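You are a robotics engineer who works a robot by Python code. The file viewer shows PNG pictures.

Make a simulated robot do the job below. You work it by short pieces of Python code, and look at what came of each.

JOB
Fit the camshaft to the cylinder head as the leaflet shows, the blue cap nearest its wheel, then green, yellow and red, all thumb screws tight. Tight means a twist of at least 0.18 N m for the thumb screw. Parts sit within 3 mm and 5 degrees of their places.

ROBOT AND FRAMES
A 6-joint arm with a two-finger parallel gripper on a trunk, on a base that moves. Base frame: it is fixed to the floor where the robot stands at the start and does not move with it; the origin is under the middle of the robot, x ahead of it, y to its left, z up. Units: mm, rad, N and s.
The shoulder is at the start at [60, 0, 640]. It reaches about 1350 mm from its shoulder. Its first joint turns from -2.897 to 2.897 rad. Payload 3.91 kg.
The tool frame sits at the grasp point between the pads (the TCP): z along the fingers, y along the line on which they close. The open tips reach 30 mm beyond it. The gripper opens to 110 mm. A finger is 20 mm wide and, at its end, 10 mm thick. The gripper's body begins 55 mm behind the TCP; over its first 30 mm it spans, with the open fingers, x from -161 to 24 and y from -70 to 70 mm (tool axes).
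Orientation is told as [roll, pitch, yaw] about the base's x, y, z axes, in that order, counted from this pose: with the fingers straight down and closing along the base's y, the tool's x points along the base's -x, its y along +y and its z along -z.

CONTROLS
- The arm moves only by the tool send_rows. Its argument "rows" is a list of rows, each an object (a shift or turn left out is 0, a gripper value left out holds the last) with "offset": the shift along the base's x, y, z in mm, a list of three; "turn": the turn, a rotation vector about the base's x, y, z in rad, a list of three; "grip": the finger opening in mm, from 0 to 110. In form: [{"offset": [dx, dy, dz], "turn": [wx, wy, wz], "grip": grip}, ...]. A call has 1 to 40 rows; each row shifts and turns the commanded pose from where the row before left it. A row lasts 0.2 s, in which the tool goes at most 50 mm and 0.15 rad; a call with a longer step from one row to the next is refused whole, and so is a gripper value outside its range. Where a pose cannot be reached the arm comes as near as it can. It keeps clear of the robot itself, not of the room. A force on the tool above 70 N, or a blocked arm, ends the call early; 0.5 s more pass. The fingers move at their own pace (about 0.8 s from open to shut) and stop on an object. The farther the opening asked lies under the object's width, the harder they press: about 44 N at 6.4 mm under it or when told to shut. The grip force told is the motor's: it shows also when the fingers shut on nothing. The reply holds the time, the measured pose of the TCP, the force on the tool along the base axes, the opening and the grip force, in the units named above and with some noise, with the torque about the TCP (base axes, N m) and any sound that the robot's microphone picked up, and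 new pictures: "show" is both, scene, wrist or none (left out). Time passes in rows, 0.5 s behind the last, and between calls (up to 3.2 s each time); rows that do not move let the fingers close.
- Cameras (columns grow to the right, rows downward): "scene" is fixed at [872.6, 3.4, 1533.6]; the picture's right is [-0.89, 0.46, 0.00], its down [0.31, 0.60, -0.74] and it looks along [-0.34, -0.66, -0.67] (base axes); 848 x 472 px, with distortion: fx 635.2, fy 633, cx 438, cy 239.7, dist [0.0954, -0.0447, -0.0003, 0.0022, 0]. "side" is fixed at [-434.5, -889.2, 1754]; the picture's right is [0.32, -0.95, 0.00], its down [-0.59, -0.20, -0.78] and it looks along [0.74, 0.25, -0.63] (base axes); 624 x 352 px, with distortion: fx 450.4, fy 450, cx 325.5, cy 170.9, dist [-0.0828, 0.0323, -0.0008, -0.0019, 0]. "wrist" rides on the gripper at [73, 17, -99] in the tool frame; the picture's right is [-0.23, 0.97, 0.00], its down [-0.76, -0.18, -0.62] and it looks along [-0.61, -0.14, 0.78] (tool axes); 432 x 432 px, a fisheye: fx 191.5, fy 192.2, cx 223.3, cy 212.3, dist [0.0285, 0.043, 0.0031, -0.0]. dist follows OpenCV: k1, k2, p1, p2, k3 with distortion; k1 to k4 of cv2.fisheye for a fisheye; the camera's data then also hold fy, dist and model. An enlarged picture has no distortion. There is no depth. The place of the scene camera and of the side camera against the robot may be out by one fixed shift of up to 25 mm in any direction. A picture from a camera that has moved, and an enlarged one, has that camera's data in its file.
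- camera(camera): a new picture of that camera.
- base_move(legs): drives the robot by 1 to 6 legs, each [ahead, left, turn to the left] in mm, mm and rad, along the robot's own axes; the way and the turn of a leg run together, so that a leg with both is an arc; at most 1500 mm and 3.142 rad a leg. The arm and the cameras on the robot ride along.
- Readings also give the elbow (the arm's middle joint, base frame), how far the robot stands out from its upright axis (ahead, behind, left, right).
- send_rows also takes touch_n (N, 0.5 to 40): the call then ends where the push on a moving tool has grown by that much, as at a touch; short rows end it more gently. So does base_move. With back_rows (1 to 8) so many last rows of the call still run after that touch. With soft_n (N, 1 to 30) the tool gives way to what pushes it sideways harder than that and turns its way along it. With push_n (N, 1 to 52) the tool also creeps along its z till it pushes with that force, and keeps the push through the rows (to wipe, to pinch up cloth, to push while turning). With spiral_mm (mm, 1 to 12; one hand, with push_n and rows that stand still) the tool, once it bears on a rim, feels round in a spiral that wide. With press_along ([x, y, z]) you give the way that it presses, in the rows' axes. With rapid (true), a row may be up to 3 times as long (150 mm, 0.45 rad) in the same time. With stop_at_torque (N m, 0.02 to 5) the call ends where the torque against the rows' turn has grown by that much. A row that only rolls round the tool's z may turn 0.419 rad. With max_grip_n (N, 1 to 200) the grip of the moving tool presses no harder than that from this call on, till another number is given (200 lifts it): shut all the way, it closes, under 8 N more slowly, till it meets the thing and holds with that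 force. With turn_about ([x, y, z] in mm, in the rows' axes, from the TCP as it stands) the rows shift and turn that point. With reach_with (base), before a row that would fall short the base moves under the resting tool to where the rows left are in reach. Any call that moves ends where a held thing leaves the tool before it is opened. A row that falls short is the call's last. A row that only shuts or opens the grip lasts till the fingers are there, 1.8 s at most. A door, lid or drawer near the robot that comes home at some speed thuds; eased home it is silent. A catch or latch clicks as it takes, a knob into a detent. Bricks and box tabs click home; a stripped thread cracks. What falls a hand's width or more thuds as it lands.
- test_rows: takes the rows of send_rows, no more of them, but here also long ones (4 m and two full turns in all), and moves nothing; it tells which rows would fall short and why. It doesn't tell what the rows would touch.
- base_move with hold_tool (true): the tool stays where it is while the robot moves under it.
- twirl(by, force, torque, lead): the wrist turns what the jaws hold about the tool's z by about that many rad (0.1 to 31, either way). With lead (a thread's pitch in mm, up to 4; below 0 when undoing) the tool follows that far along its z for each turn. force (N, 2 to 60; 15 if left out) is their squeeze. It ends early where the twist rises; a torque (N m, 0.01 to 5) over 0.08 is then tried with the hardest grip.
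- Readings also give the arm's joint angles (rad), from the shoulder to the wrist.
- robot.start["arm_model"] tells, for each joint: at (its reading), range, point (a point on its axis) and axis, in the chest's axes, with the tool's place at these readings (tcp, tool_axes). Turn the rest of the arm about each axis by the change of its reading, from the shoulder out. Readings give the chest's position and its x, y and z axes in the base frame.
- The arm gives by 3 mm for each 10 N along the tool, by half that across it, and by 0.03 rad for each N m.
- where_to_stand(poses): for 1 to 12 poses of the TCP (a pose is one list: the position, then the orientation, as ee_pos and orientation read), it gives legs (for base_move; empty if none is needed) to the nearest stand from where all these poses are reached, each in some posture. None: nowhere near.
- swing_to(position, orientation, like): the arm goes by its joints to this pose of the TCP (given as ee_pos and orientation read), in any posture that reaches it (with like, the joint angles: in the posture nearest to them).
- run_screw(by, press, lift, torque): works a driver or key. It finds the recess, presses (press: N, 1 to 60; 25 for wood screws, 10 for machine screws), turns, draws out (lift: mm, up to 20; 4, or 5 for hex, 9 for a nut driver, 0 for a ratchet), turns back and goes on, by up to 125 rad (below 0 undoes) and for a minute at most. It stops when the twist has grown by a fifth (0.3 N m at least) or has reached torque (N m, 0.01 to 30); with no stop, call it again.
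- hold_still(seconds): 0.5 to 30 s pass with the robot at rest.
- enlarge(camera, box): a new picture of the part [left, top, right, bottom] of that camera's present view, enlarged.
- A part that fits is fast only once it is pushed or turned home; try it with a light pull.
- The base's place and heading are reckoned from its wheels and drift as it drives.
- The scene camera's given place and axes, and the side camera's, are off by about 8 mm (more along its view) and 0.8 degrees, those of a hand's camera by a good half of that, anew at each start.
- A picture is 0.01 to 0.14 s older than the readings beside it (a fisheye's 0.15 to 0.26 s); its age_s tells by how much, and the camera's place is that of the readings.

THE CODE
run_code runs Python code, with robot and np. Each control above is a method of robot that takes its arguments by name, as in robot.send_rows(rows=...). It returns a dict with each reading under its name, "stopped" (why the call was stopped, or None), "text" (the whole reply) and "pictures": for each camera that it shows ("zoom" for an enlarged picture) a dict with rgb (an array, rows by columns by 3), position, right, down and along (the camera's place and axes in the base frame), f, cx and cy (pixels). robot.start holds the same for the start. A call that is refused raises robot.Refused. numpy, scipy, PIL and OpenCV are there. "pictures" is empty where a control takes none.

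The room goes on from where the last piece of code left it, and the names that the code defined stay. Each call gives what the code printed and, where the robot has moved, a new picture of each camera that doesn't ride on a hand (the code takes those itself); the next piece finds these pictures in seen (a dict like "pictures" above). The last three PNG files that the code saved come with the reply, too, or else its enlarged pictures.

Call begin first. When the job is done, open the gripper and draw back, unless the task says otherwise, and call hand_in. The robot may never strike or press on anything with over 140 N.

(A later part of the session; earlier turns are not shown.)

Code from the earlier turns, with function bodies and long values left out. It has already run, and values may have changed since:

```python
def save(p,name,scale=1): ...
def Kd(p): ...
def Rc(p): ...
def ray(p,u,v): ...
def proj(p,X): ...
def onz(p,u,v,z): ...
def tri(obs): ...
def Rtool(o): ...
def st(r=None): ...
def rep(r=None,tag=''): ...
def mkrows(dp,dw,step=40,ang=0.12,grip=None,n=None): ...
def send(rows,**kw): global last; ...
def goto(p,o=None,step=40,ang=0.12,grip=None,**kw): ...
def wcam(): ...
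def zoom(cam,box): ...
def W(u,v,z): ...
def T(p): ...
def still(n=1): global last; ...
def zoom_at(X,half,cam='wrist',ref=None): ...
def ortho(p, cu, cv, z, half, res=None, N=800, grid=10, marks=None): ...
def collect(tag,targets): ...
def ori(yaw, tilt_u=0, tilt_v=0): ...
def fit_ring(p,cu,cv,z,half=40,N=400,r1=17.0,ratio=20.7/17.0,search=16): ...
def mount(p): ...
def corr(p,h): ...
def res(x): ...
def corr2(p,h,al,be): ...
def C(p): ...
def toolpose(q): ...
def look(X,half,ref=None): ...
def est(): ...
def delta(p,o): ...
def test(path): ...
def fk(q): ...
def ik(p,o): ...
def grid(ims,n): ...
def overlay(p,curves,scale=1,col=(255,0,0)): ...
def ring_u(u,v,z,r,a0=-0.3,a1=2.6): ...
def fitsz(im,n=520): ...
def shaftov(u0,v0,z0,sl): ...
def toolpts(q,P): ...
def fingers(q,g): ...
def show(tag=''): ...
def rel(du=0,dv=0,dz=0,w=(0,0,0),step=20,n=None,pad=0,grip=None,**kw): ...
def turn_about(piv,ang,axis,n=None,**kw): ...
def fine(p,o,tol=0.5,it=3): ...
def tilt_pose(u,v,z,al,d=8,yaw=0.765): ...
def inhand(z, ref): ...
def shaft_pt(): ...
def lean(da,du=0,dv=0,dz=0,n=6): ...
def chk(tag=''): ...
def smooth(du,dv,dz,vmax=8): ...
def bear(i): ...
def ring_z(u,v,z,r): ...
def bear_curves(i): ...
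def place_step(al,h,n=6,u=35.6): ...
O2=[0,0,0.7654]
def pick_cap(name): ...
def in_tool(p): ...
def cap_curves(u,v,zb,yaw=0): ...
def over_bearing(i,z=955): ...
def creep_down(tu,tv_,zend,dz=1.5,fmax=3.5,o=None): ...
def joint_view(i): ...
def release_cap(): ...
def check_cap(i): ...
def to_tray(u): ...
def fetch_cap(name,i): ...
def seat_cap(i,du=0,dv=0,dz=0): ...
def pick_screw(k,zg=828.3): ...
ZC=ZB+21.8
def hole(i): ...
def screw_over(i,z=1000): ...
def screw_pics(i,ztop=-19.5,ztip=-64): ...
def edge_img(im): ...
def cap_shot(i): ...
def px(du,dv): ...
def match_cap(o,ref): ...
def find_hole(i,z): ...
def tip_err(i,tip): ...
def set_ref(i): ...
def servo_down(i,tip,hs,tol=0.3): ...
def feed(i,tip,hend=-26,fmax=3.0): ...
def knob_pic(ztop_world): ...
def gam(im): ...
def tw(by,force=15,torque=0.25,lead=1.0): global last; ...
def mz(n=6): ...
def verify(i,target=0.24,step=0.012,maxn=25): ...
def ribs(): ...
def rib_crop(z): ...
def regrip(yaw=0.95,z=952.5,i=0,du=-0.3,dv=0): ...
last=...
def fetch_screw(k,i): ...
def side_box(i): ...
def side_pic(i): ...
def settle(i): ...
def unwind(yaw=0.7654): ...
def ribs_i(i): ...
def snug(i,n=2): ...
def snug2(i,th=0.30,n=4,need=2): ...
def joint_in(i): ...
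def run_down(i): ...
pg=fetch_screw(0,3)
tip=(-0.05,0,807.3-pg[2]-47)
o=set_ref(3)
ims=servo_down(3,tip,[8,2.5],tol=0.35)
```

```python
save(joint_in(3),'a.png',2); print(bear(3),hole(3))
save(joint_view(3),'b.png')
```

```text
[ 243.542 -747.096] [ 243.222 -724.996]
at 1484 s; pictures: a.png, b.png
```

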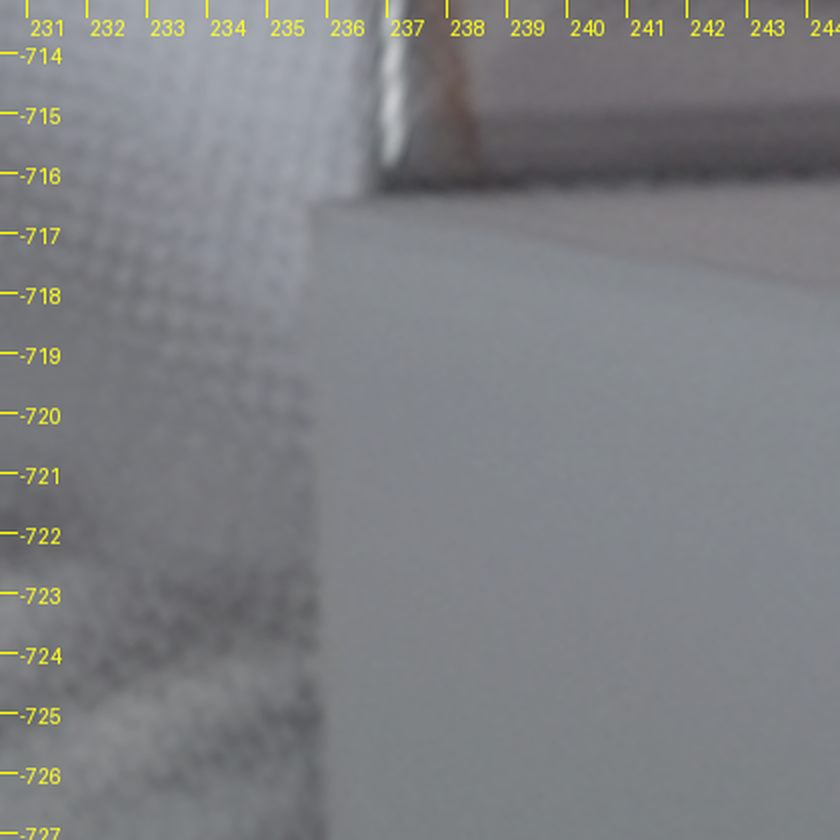

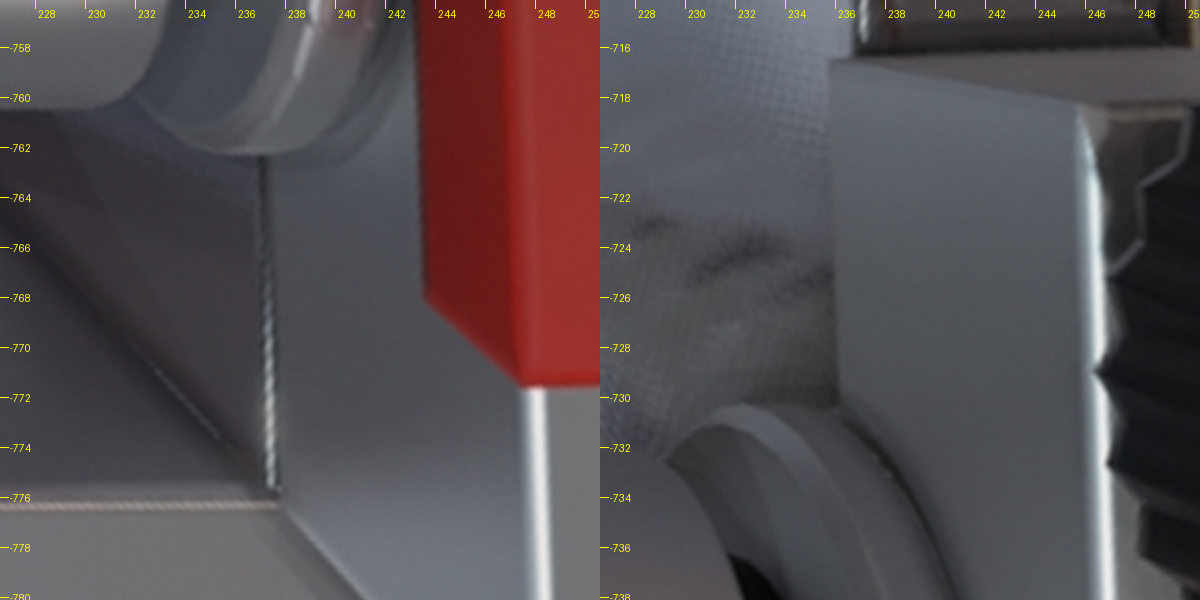

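```python
rel(0,0,1.5,n=2); show('up'); ims=[joint_in(3)]
for k in range(2):
    rel(0.5,-0.2,0,n=2); show('step'); ims.append(joint_in(3))
save(grid(ims,3),'a.png',1.4)
```

```text
up T [ 242.155 -723.854  961.469] o [ 0.004 -0.007  0.759] F [1.726 1.671 2.5  ] M [ 0.099 -0.012  0.   ] g 24.4 44.0 stop None t 1484.7
step T [ 241.871 -724.65   962.145] o [ 0.    -0.005  0.758] F [-0.591  0.975  1.5  ] M [-0.014 -0.    -0.01 ] g 24.4 44.2 stop None t 1485.3
step T [ 242.198 -724.712  961.917] o [-0.    -0.006  0.758] F [-0.62  -0.652 -0.6  ] M [ 0.    -0.014  0.01 ] g 24.4 43.9 stop None t 1485.7
at 1486 s; pictures: scene, side, a.png
```

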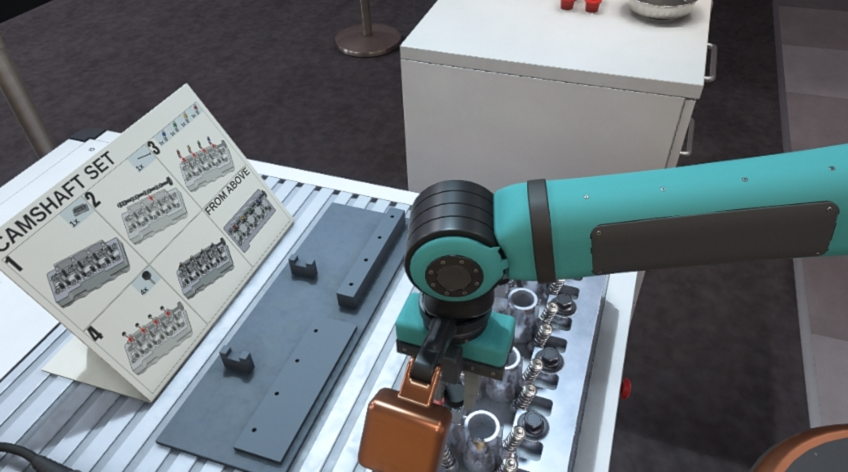

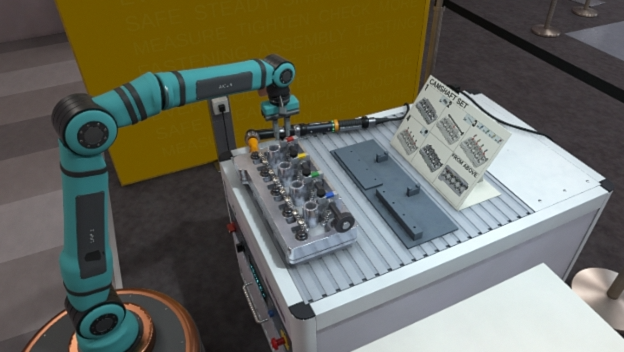

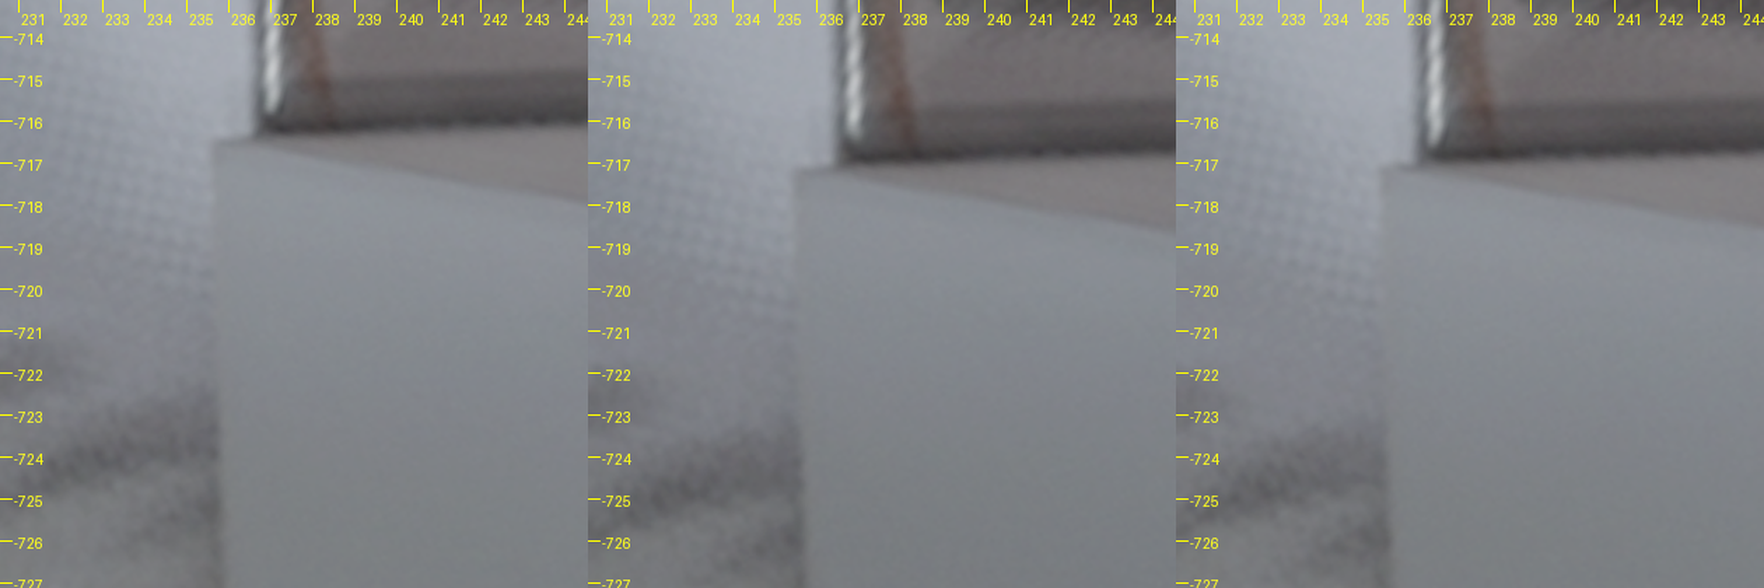

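```python
ims=[]
for k in range(3):
    rel(0.5,0,0.2,n=2); show('step'); ims.append(joint_in(3))
save(grid(ims,3),'a.png',1.4)
```

```text
step T [ 244.43  -724.886  962.145] o [ 0.    -0.007  0.76 ] F [ 0.051  0.779 -0.1  ] M [-0.015  0.028  0.01 ] g 24.4 44.1 stop None t 1486.4
step T [ 244.656 -725.122  962.545] o [-0.001 -0.005  0.759] F [-0.203 -0.359 -0.1  ] M [0.006 0.036 0.02 ] g 24.4 43.9 stop None t 1487.0
step T [ 244.736 -725.05   961.926] o [-0.001 -0.005  0.759] F [-0.134 -0.286  0.   ] M [0.028 0.015 0.   ] g 24.4 44.6 stop None t 1487.4
at 1487 s; pictures: scene, side, a.png
```

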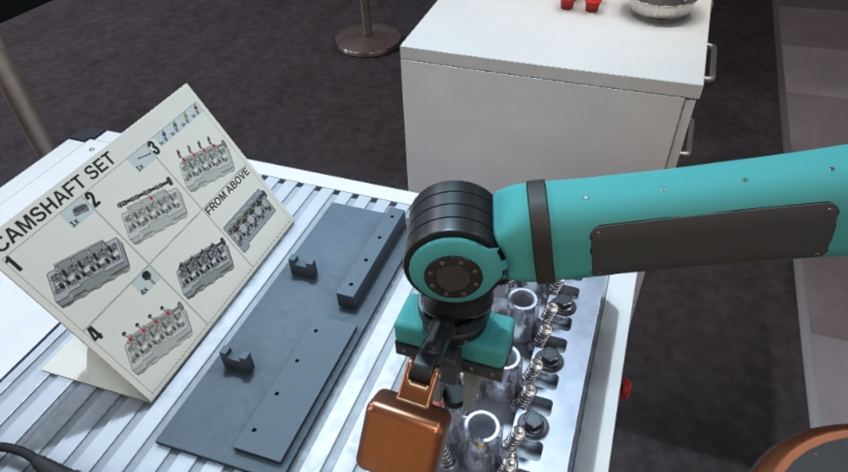

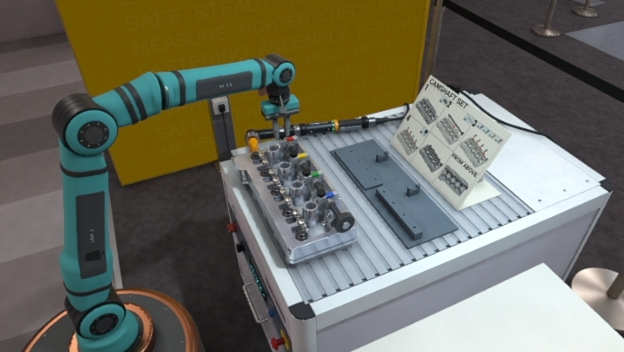

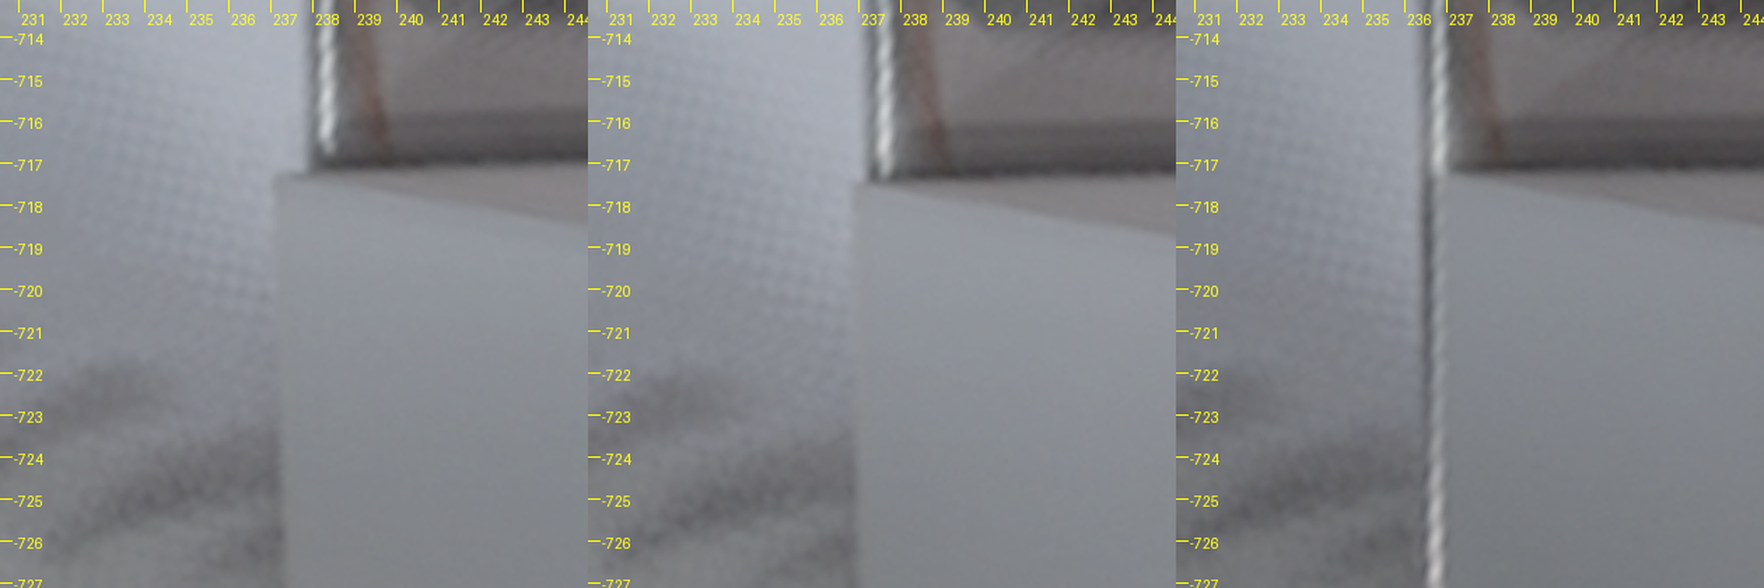

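```python
rel(-0.5,0,0,n=2); show('back'); ims=[joint_in(3)]
for k in range(8):
    rel(0,0,-1.0,n=2); show('dn')
    if T(last['wrist_force'])[2]>3: break
ims.append(joint_in(3))
save(grid(ims,2),'a.png',1.4); save(side_pic(3),'b.png',1.5)
```

```text
back T [ 244.744 -725.041  961.941] o [-0.001 -0.006  0.759] F [ 0.203  0.359 -0.3  ] M [-0.021 -0.022 -0.02 ] g 24.4 43.5 stop None t 1487.9
dn T [ 243.426 -724.386  962.024] o [ 0.001 -0.006  0.759] F [ 0.279  0.149 -0.7  ] M [-0.042 -0.001  0.   ] g 24.4 44.0 stop None t 1488.7
dn T [ 243.907 -724.447  961.878] o [ 0.001 -0.005  0.759] F [ 0.797 -0.758  0.3  ] M [-0.     0.014 -0.05 ] g 24.4 44.3 stop None t 1489.1
dn T [ 244.014 -724.544  960.702] o [ 0.003 -0.006  0.759] F [-0.845 -0.163  1.7  ] M [0.041 0.058 0.   ] g 24.4 44.5 stop None t 1489.7
dn T [ 244.248 -723.924  958.08 ] o [ 0.004 -0.002  0.759] F [-2.106  2.139  0.5  ] M [ 0.024  0.17  -0.01 ] g 24.4 43.8 stop None t 1490.4
dn T [ 244.259 -723.894  958.095] o [ 0.003 -0.002  0.759] F [-2.589 -1.127  3.5  ] M [ 0.11   0.144 -0.02 ] g 24.4 44.1 stop None t 1490.8
at 1491 s; pictures: scene, side, a.png, b.png
```

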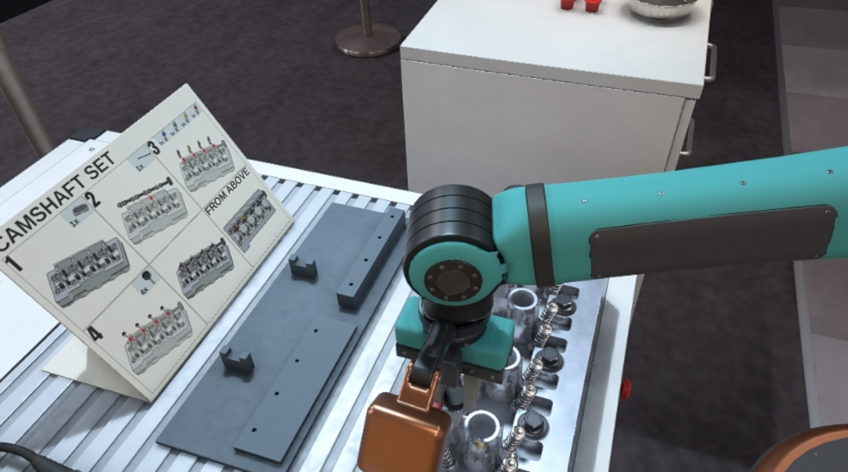

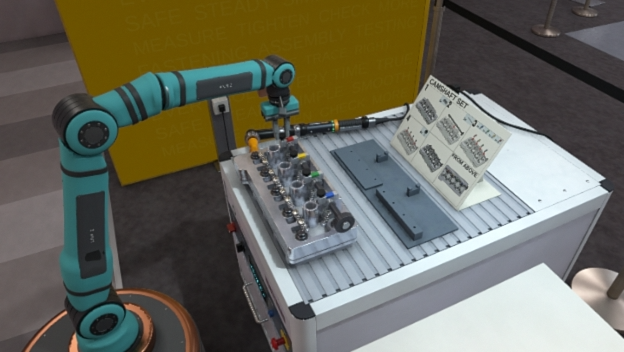

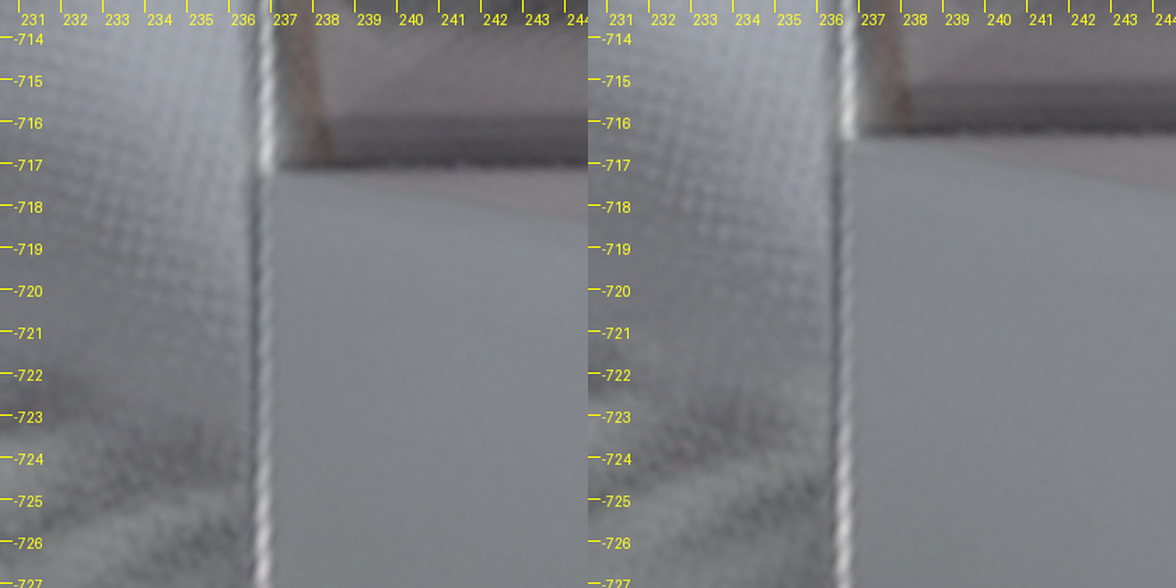

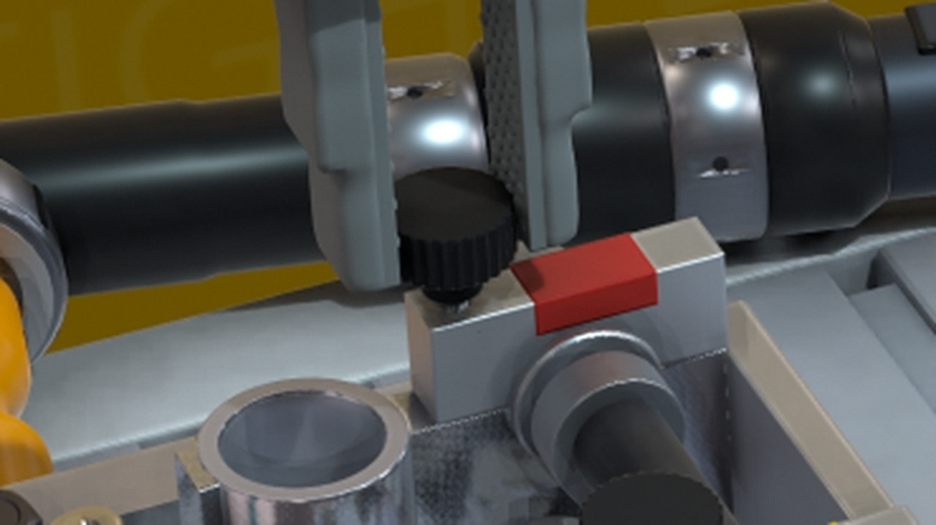

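```python
run_down(3)
```

```text
T [ 244.068 -726.121  956.781] o [-0.002  0.002  0.769] F [-0.283 -0.007  0.4  ] M [ 0.036 -0.034  0.05 ] g 33.7 0.1 stop None t 1495.1
push T [ 243.912 -725.256  957.428] o [0.006 0.001 0.766] F [-0.731  6.489  2.   ] M [0.077 0.023 0.   ] g 24.9 12.4 stop None t 1497.6
['fingers rolled: 12.497', 'strokes: 5']
twirl T [ 243.491 -724.982  955.026] o [ 0.001  0.001 -2.318] F [-1.193 -0.384 -0.3  ] M [ 0.001 -0.028 -0.01 ] g 38.7 0.1 stop None t 1537.2
at 1537 s; pictures: scene, side, a.png, c.png
```

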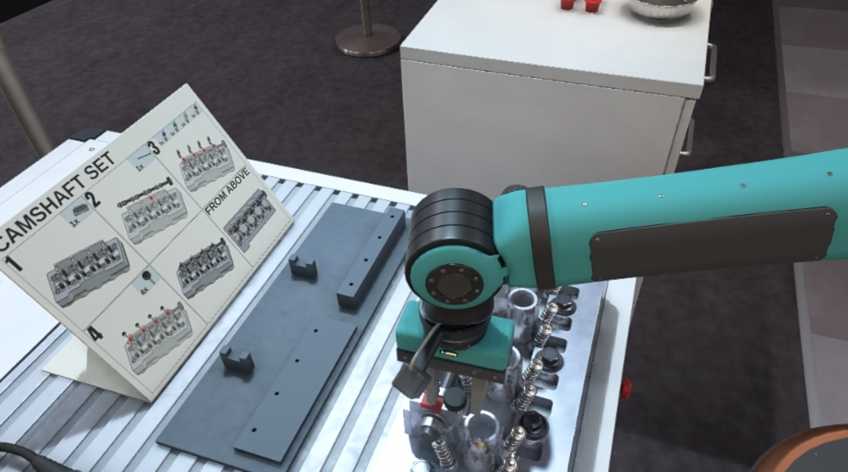

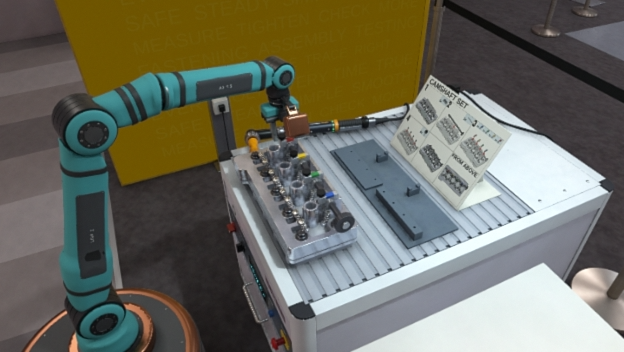

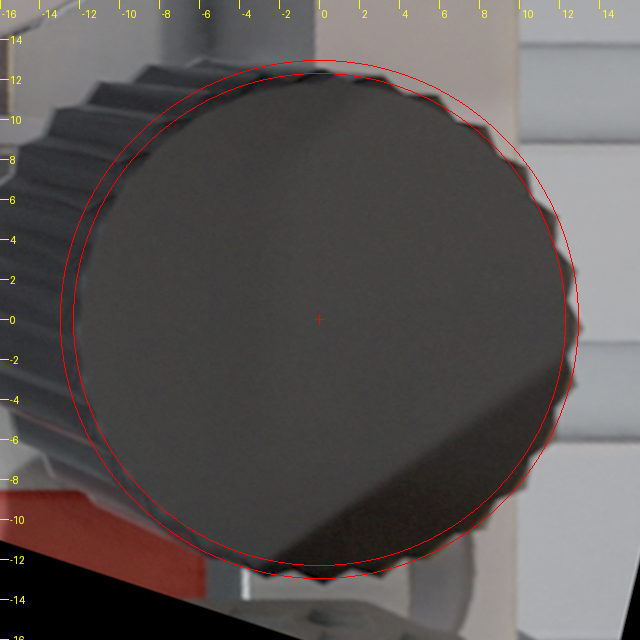

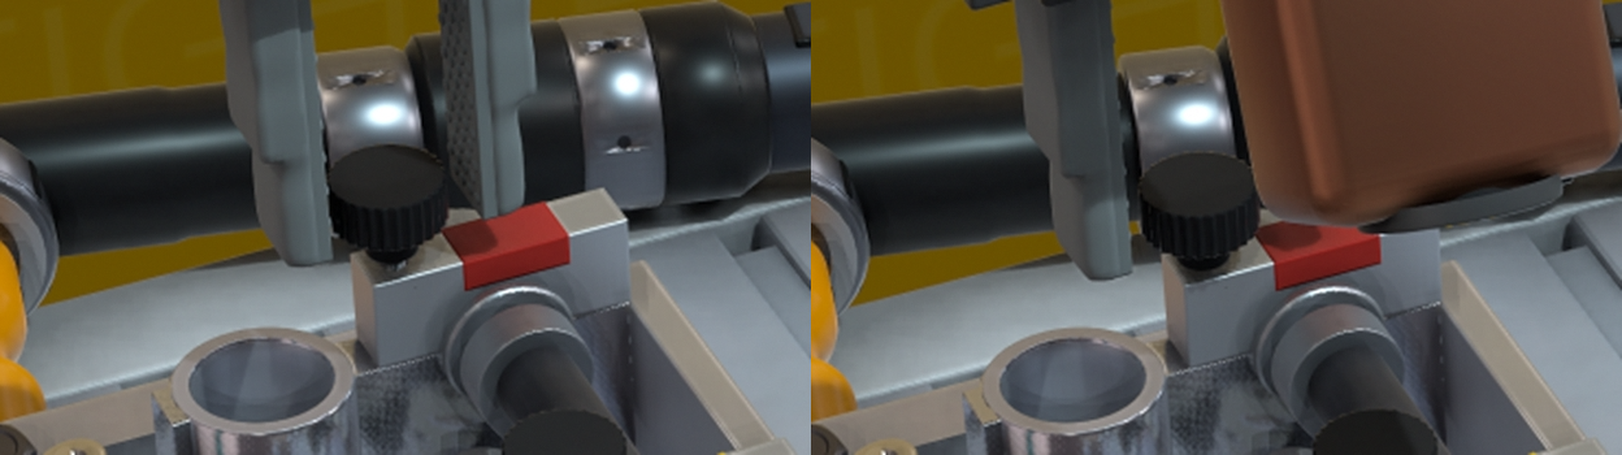

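```python
tw(31,torque=0.27); save(side_pic(3),'a.png',1.5)
```

```text
['fingers rolled: 13.456', 'strokes: 8', 'stopped: the twist at the wrist rose to the torque asked for']
twirl T [ 243.888 -726.175  951.258] o [ 0.011 -0.001 -0.117] F [ 0.076 -0.21  -0.4  ] M [ 0.014  0.    -0.01 ] g 39.4 0.0 stop the twist at the wrist rose to the torque asked for t 1609.1
at 1609 s; pictures: scene, side, a.png
```

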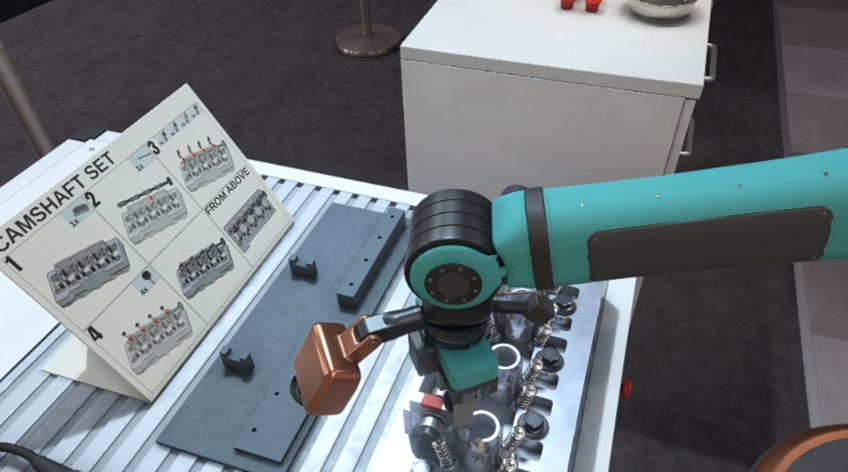

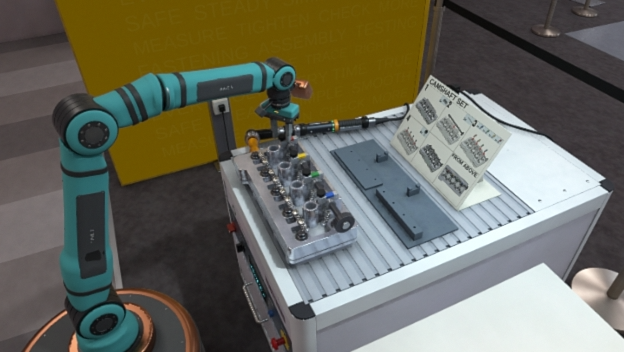

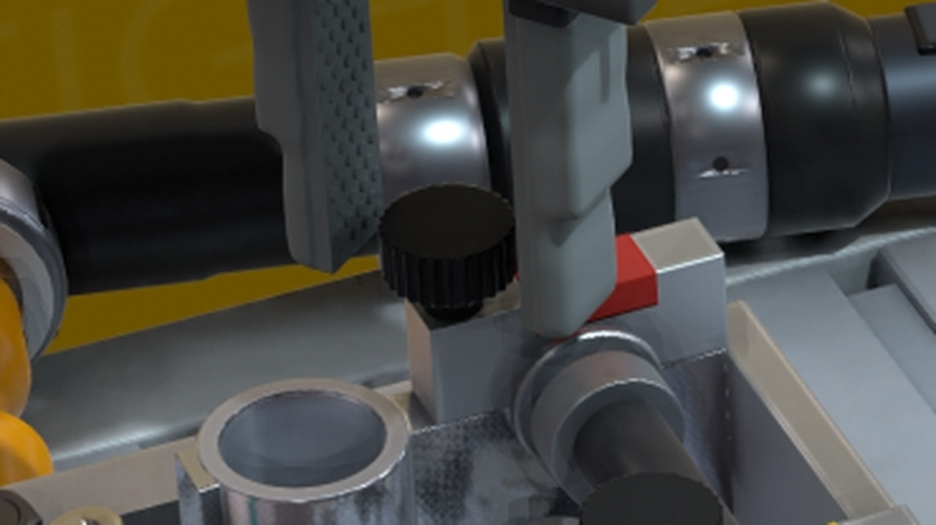

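```python
unwind(0.95); show('unw'); snug2(3,n=6)
```

```text
unw T [ 243.841 -725.046  950.993] o [ 0.008 -0.003  0.95 ] F [-0.834 -0.587  0.5  ] M [-0.028 -0.001  0.   ] g 39.4 0.1 stop None t 1611.5
regrip T [ 242.865 -725.361  952.861] o [-0.004 -0.002  0.956] F [1.765 0.116 0.   ] M [ 0.014  0.014 -0.01 ] g 24.4 43.8 stop None t 1617.9
  turned 0.236 [0.04, -0.01, 0.16] None {}
regrip T [ 243.543 -724.982  952.303] o [ 0.001 -0.004  0.956] F [0.954 4.198 0.6  ] M [ 0.037 -0.049  0.   ] g 24.4 44.0 stop None t 1631.4
  turned 0.245 [-0.01, -0.02, 0.2] None {}
regrip T [ 244.568 -725.009  951.949] o [-0.001  0.004  0.948] F [1.599 1.102 0.1  ] M [ 0.139  0.103 -0.03 ] g 23.9 43.9 stop None t 1645.0
  turned 0.236 [-0.05, -0.06, 0.14] None {}
regrip T [ 242.357 -725.866  953.31 ] o [0.006 0.001 0.95 ] F [ 2.711 -3.68   0.6  ] M [-0.063 -0.009 -0.01 ] g 24.3 43.5 stop None t 1658.8
  turned 0.07 [-0.01, 0.0, -0.05] stopped in row 9: the torque grew by the amount asked; the commanded pose is now the measured one {'stopped in row 9': 'the torque grew by the amount asked; the commanded pose is now the measured one'}
regrip T [ 243.59  -725.314  952.401] o [0.001 0.003 0.948] F [-2.737 -0.848 -0.1  ] M [-0.057 -0.001  0.03 ] g 24.3 43.7 stop None t 1666.5
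  turned 0.017 [-0.05, -0.06, -0.04] stopped in row 4: the torque grew by the amount asked; the commanded pose is now the measured one {'stopped in row 4': 'the torque grew by the amount asked; the commanded pose is now the measured one'}
at 1669 s; pictures: scene, side, a.png
```

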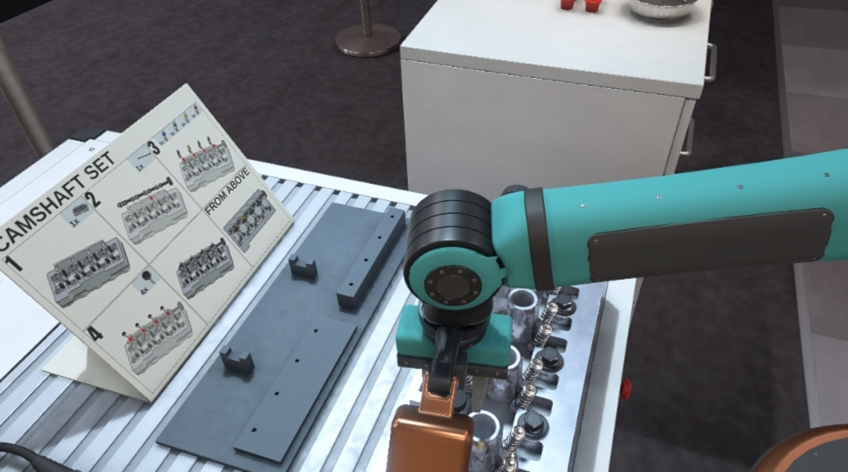

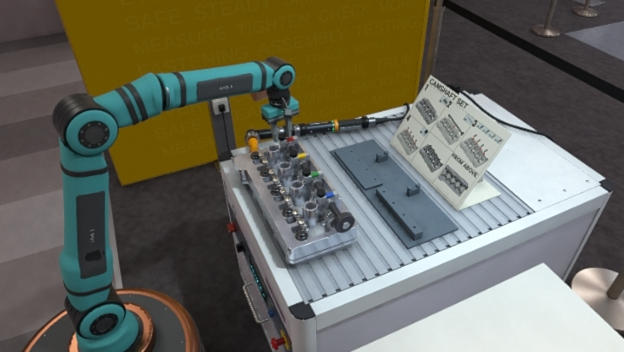

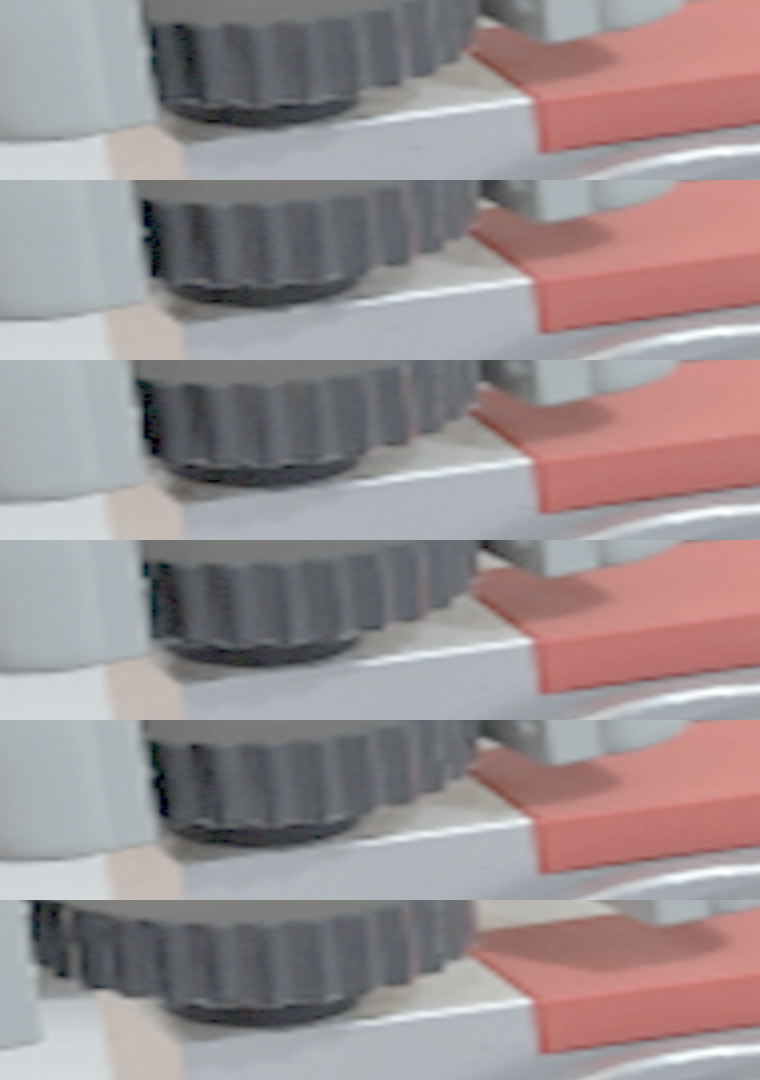

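```python
rel(0,0,35,step=8); goto(W(*hole(3),1000),O2); show('up')
ims=[]
for i in (3,2,1,0):
    u,v=bear(i)
    goto(W(u+10,v+5,1000),O2); still()
    z=look(W(u,v,ZC),42); ims.append(gam(z['rgb']))
    show(str(i))
save(grid(ims,2),'a.png',1.6)
save(grid([side_pic(i) for i in range(4)],2),'b.png',1.3)
```

```text
up T [ 244.775 -724.845  999.552] o [0.003 0.002 0.764] F [-0.127 -0.569  0.1  ] M [-0.014  0.014  0.01 ] g 38.0 0.0 stop None t 1671.4
3 T [ 252.81  -742.065  999.826] o [-0.006 -0.001  0.764] F [ 0.214 -0.065 -0.4  ] M [-0.001  0.042 -0.03 ] g 38.0 0.1 stop None t 1673.2
2 T [ 150.641 -742.671 1000.593] o [0.003 0.    0.765] F [-0.232  0.772 -0.7  ] M [-0.021  0.007 -0.02 ] g 38.0 0.0 stop None t 1674.9
1 T [  50.301 -742.561 1000.562] o [ 0.002 -0.     0.766] F [-0.149  0.279 -0.9  ] M [-0.013 -0.029  0.   ] g 38.0 0.0 stop None t 1676.6
0 T [ -54.129 -744.112  999.145] o [-0.003 -0.002  0.766] F [0.141 0.004 0.3  ] M [-0.021  0.007  0.   ] g 38.0 0.1 stop None t 1678.3
at 1678 s; pictures: scene, side, a.png, b.png
```

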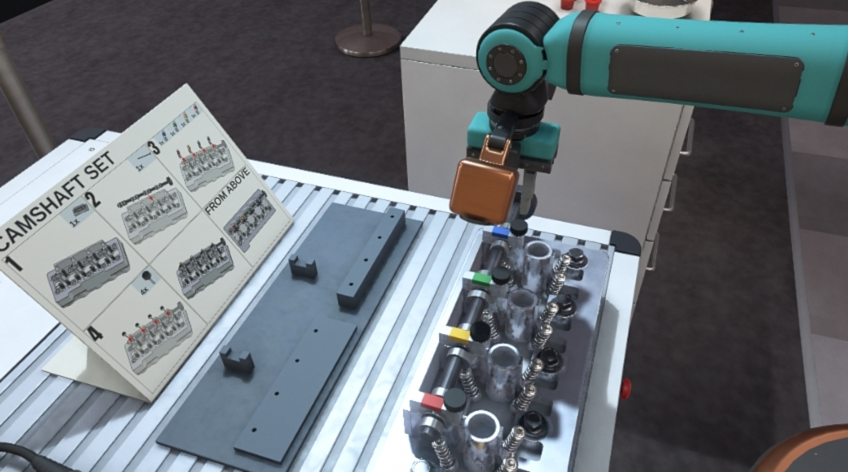

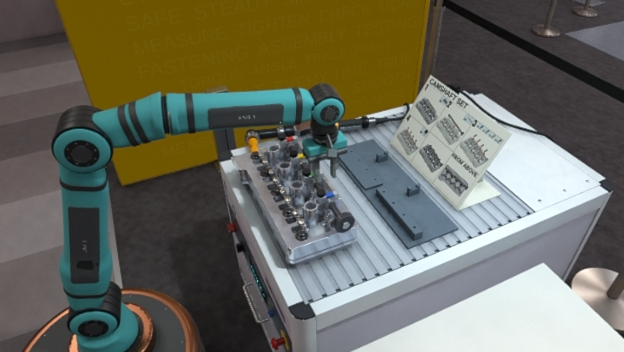

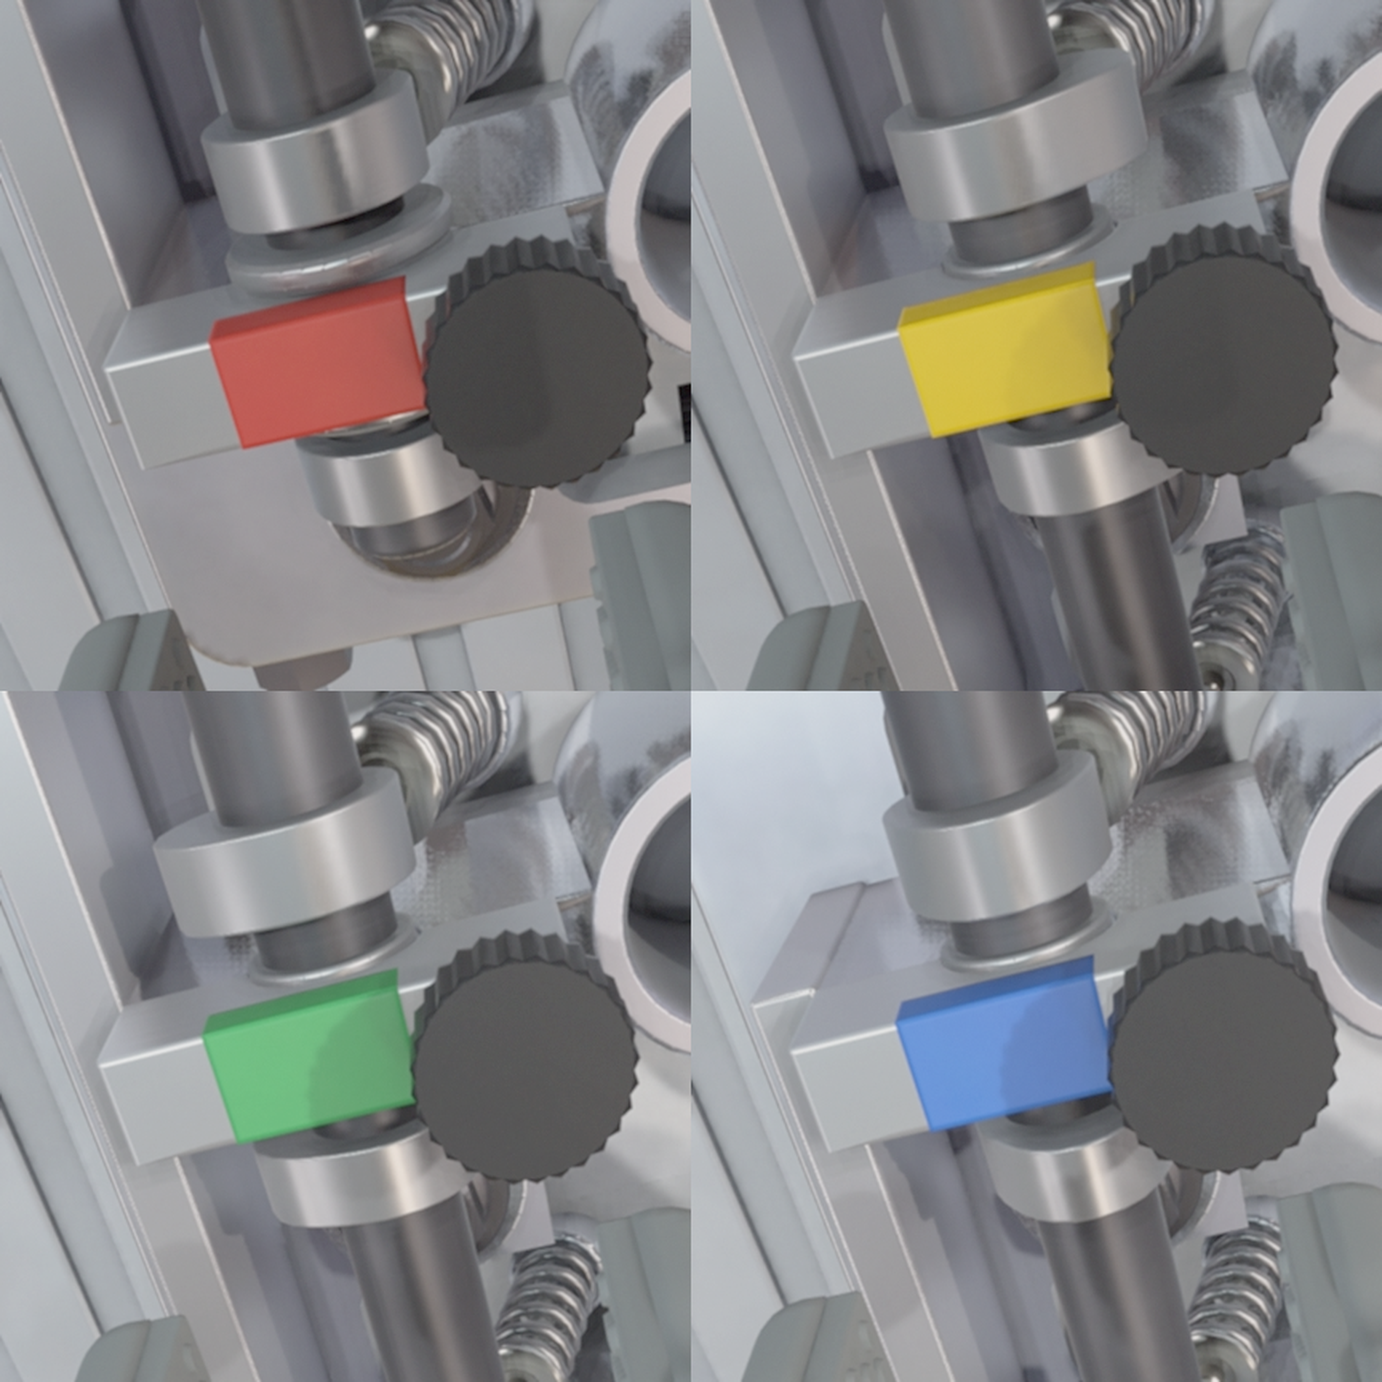

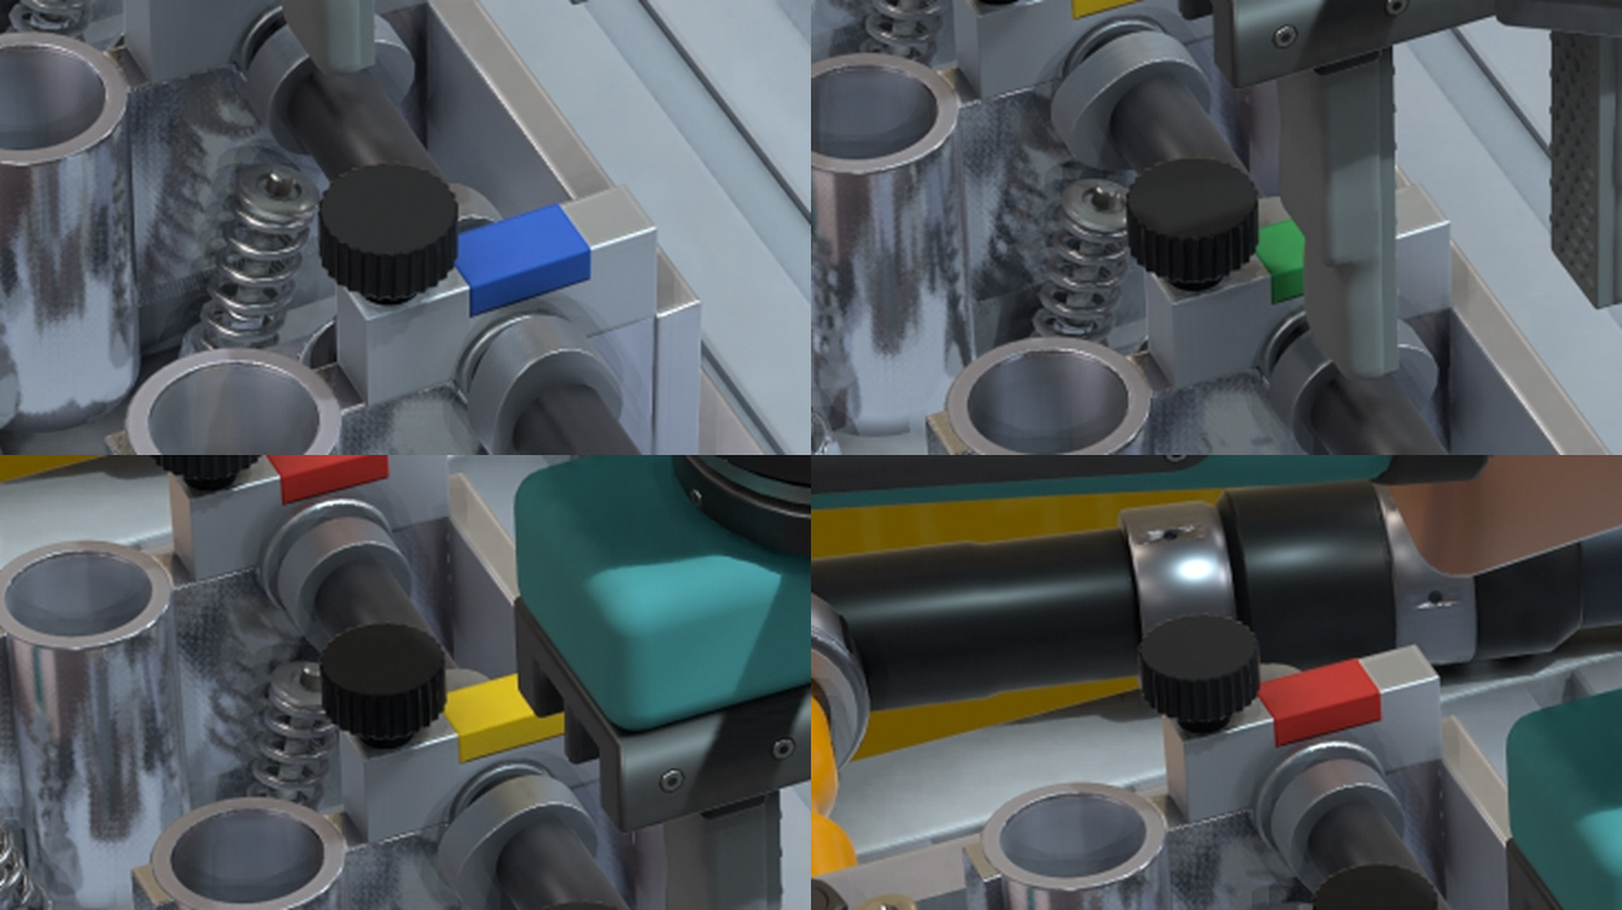

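```python
for i in (0,1):
    goto(W(*hole(i),990),[0,0,0.95]); fine(W(*hole(i),975),[0,0,0.95],tol=0.6,it=3)
    rel(0,0,-18,step=4,touch_n=5); show('above %d'%i)
    snug2(i,n=4,need=2)
    rel(0,0,40,step=8); show('up')
```

```text
above 0 T [ -62.693 -727.273  957.756] o [ 0.001 -0.003  0.951] F [-0.152  0.421  0.8  ] M [ 0.008 -0.035  0.   ] g 38.0 0.0 stop None t 1682.6
regrip T [ -63.175 -726.833  952.72 ] o [-0.003  0.003  0.954] F [ 2.16  -1.501  1.7  ] M [ 0.016 -0.07  -0.02 ] g 24.1 44.2 stop None t 1687.0
  turned 0.016 [-0.04, -0.09, -0.12] stopped in row 3: the torque grew by the amount asked; the commanded pose is now the measured one {'stopped in row 3': 'the torque grew by the amount asked; the commanded pose is now the measured one'}
regrip T [ -64.501 -726.933  952.822] o [-0.003  0.003  0.949] F [-2.57   0.925  0.2  ] M [-0.036  0.034  0.   ] g 24.5 43.8 stop None t 1692.2
  turned 0.018 [-0.02, 0.01, -0.07] stopped in row 4: the torque grew by the amount asked; the commanded pose is now the measured one {'stopped in row 4': 'the torque grew by the amount asked; the commanded pose is now the measured one'}
up T [ -63.104 -727.761  991.286] o [-0.002  0.002  0.94 ] F [-1.221  0.747 -0.8  ] M [-0.008  0.021  0.01 ] g 38.4 0.0 stop None t 1695.5
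above 1 T [  38.762 -725.599  955.164] o [-0.002  0.002  0.949] F [ 0.203  0.359 -1.1  ] M [-0.022  0.021  0.   ] g 38.4 0.0 stop None t 1701.1
regrip T [  38.42  -725.601  953.503] o [-0.001  0.003  0.956] F [-1.686 -0.467  0.2  ] M [-0.071  0.026 -0.04 ] g 24.2 43.7 stop None t 1705.3
  turned 0.246 [-0.03, -0.05, 0.24] None {}
regrip T [  39.084 -726.05   952.539] o [ 0.004 -0.001  0.957] F [-2.479  0.149  0.1  ] M [-0.05   0.006  0.02 ] g 23.9 44.1 stop None t 1719.6
  turned 0.047 [0.03, -0.03, -0.13] stopped in row 7: the torque grew by the amount asked; the commanded pose is now the measured one {'stopped in row 7': 'the torque grew by the amount asked; the commanded pose is now the measured one'}
regrip T [  39.299 -725.805  952.964] o [-0.001  0.006  0.953] F [ 1.206 -2.94  -0.1  ] M [-0.084 -0.016 -0.06 ] g 24.1 44.3 stop None t 1727.1
  turned 0.045 [-0.08, -0.11, -0.1] stopped in row 7: the torque grew by the amount asked; the commanded pose is now the measured one {'stopped in row 7': 'the torque grew by the amount asked; the commanded pose is now the measured one'}
up T [  39.115 -725.656  993.559] o [-0.002  0.005  0.908] F [ 0.235 -0.914  0.2  ] M [-0.034 -0.036  0.04 ] g 38.4 0.0 stop None t 1732.0
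at 1732 s; pictures: scene, side, a.png
```

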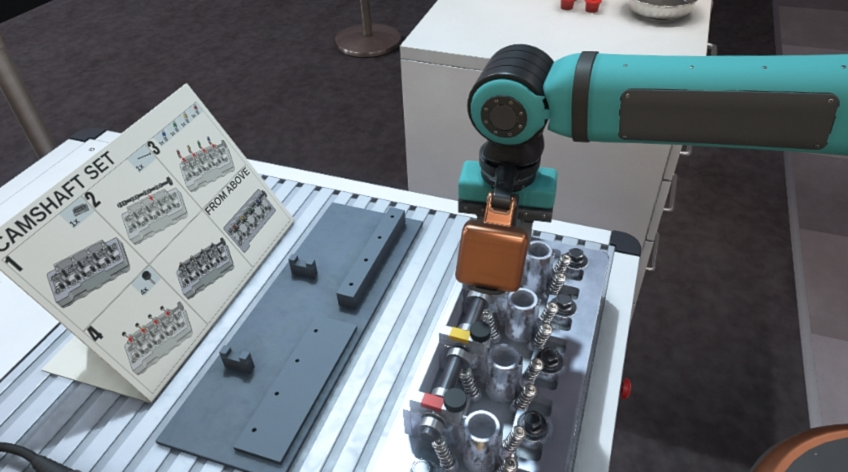

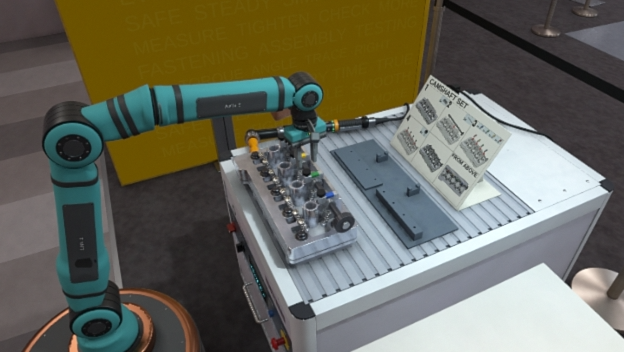

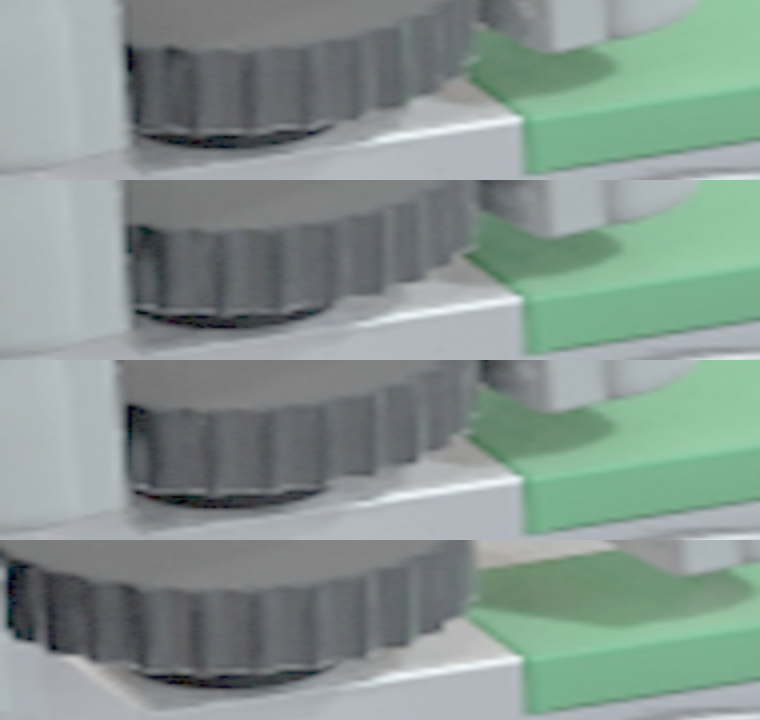

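```python
goto(W(90,-725,1100),O2,grip=80); still()
goto(W(90,-520,1180),O2); still(); show('clear')
a=zoom('scene',[380,180,660,472]); b=zoom('side',[220,120,400,280]); c=zoom('scene',[0,80,300,400])
save(a['rgb'],'a.png',1.5); save(b['rgb'],'b.png',1.5); save(c['rgb'],'c.png',1.8)
```

```text
clear T [  89.448 -522.464 1179.769] o [-0.002 -0.004  0.761] F [-0.486 -0.366 -0.5  ] M [-0.021 -0.008  0.02 ] g 79.9 0.1 stop None t 1736.1
at 1736 s; pictures: scene, side, a.png, b.png, c.png
```

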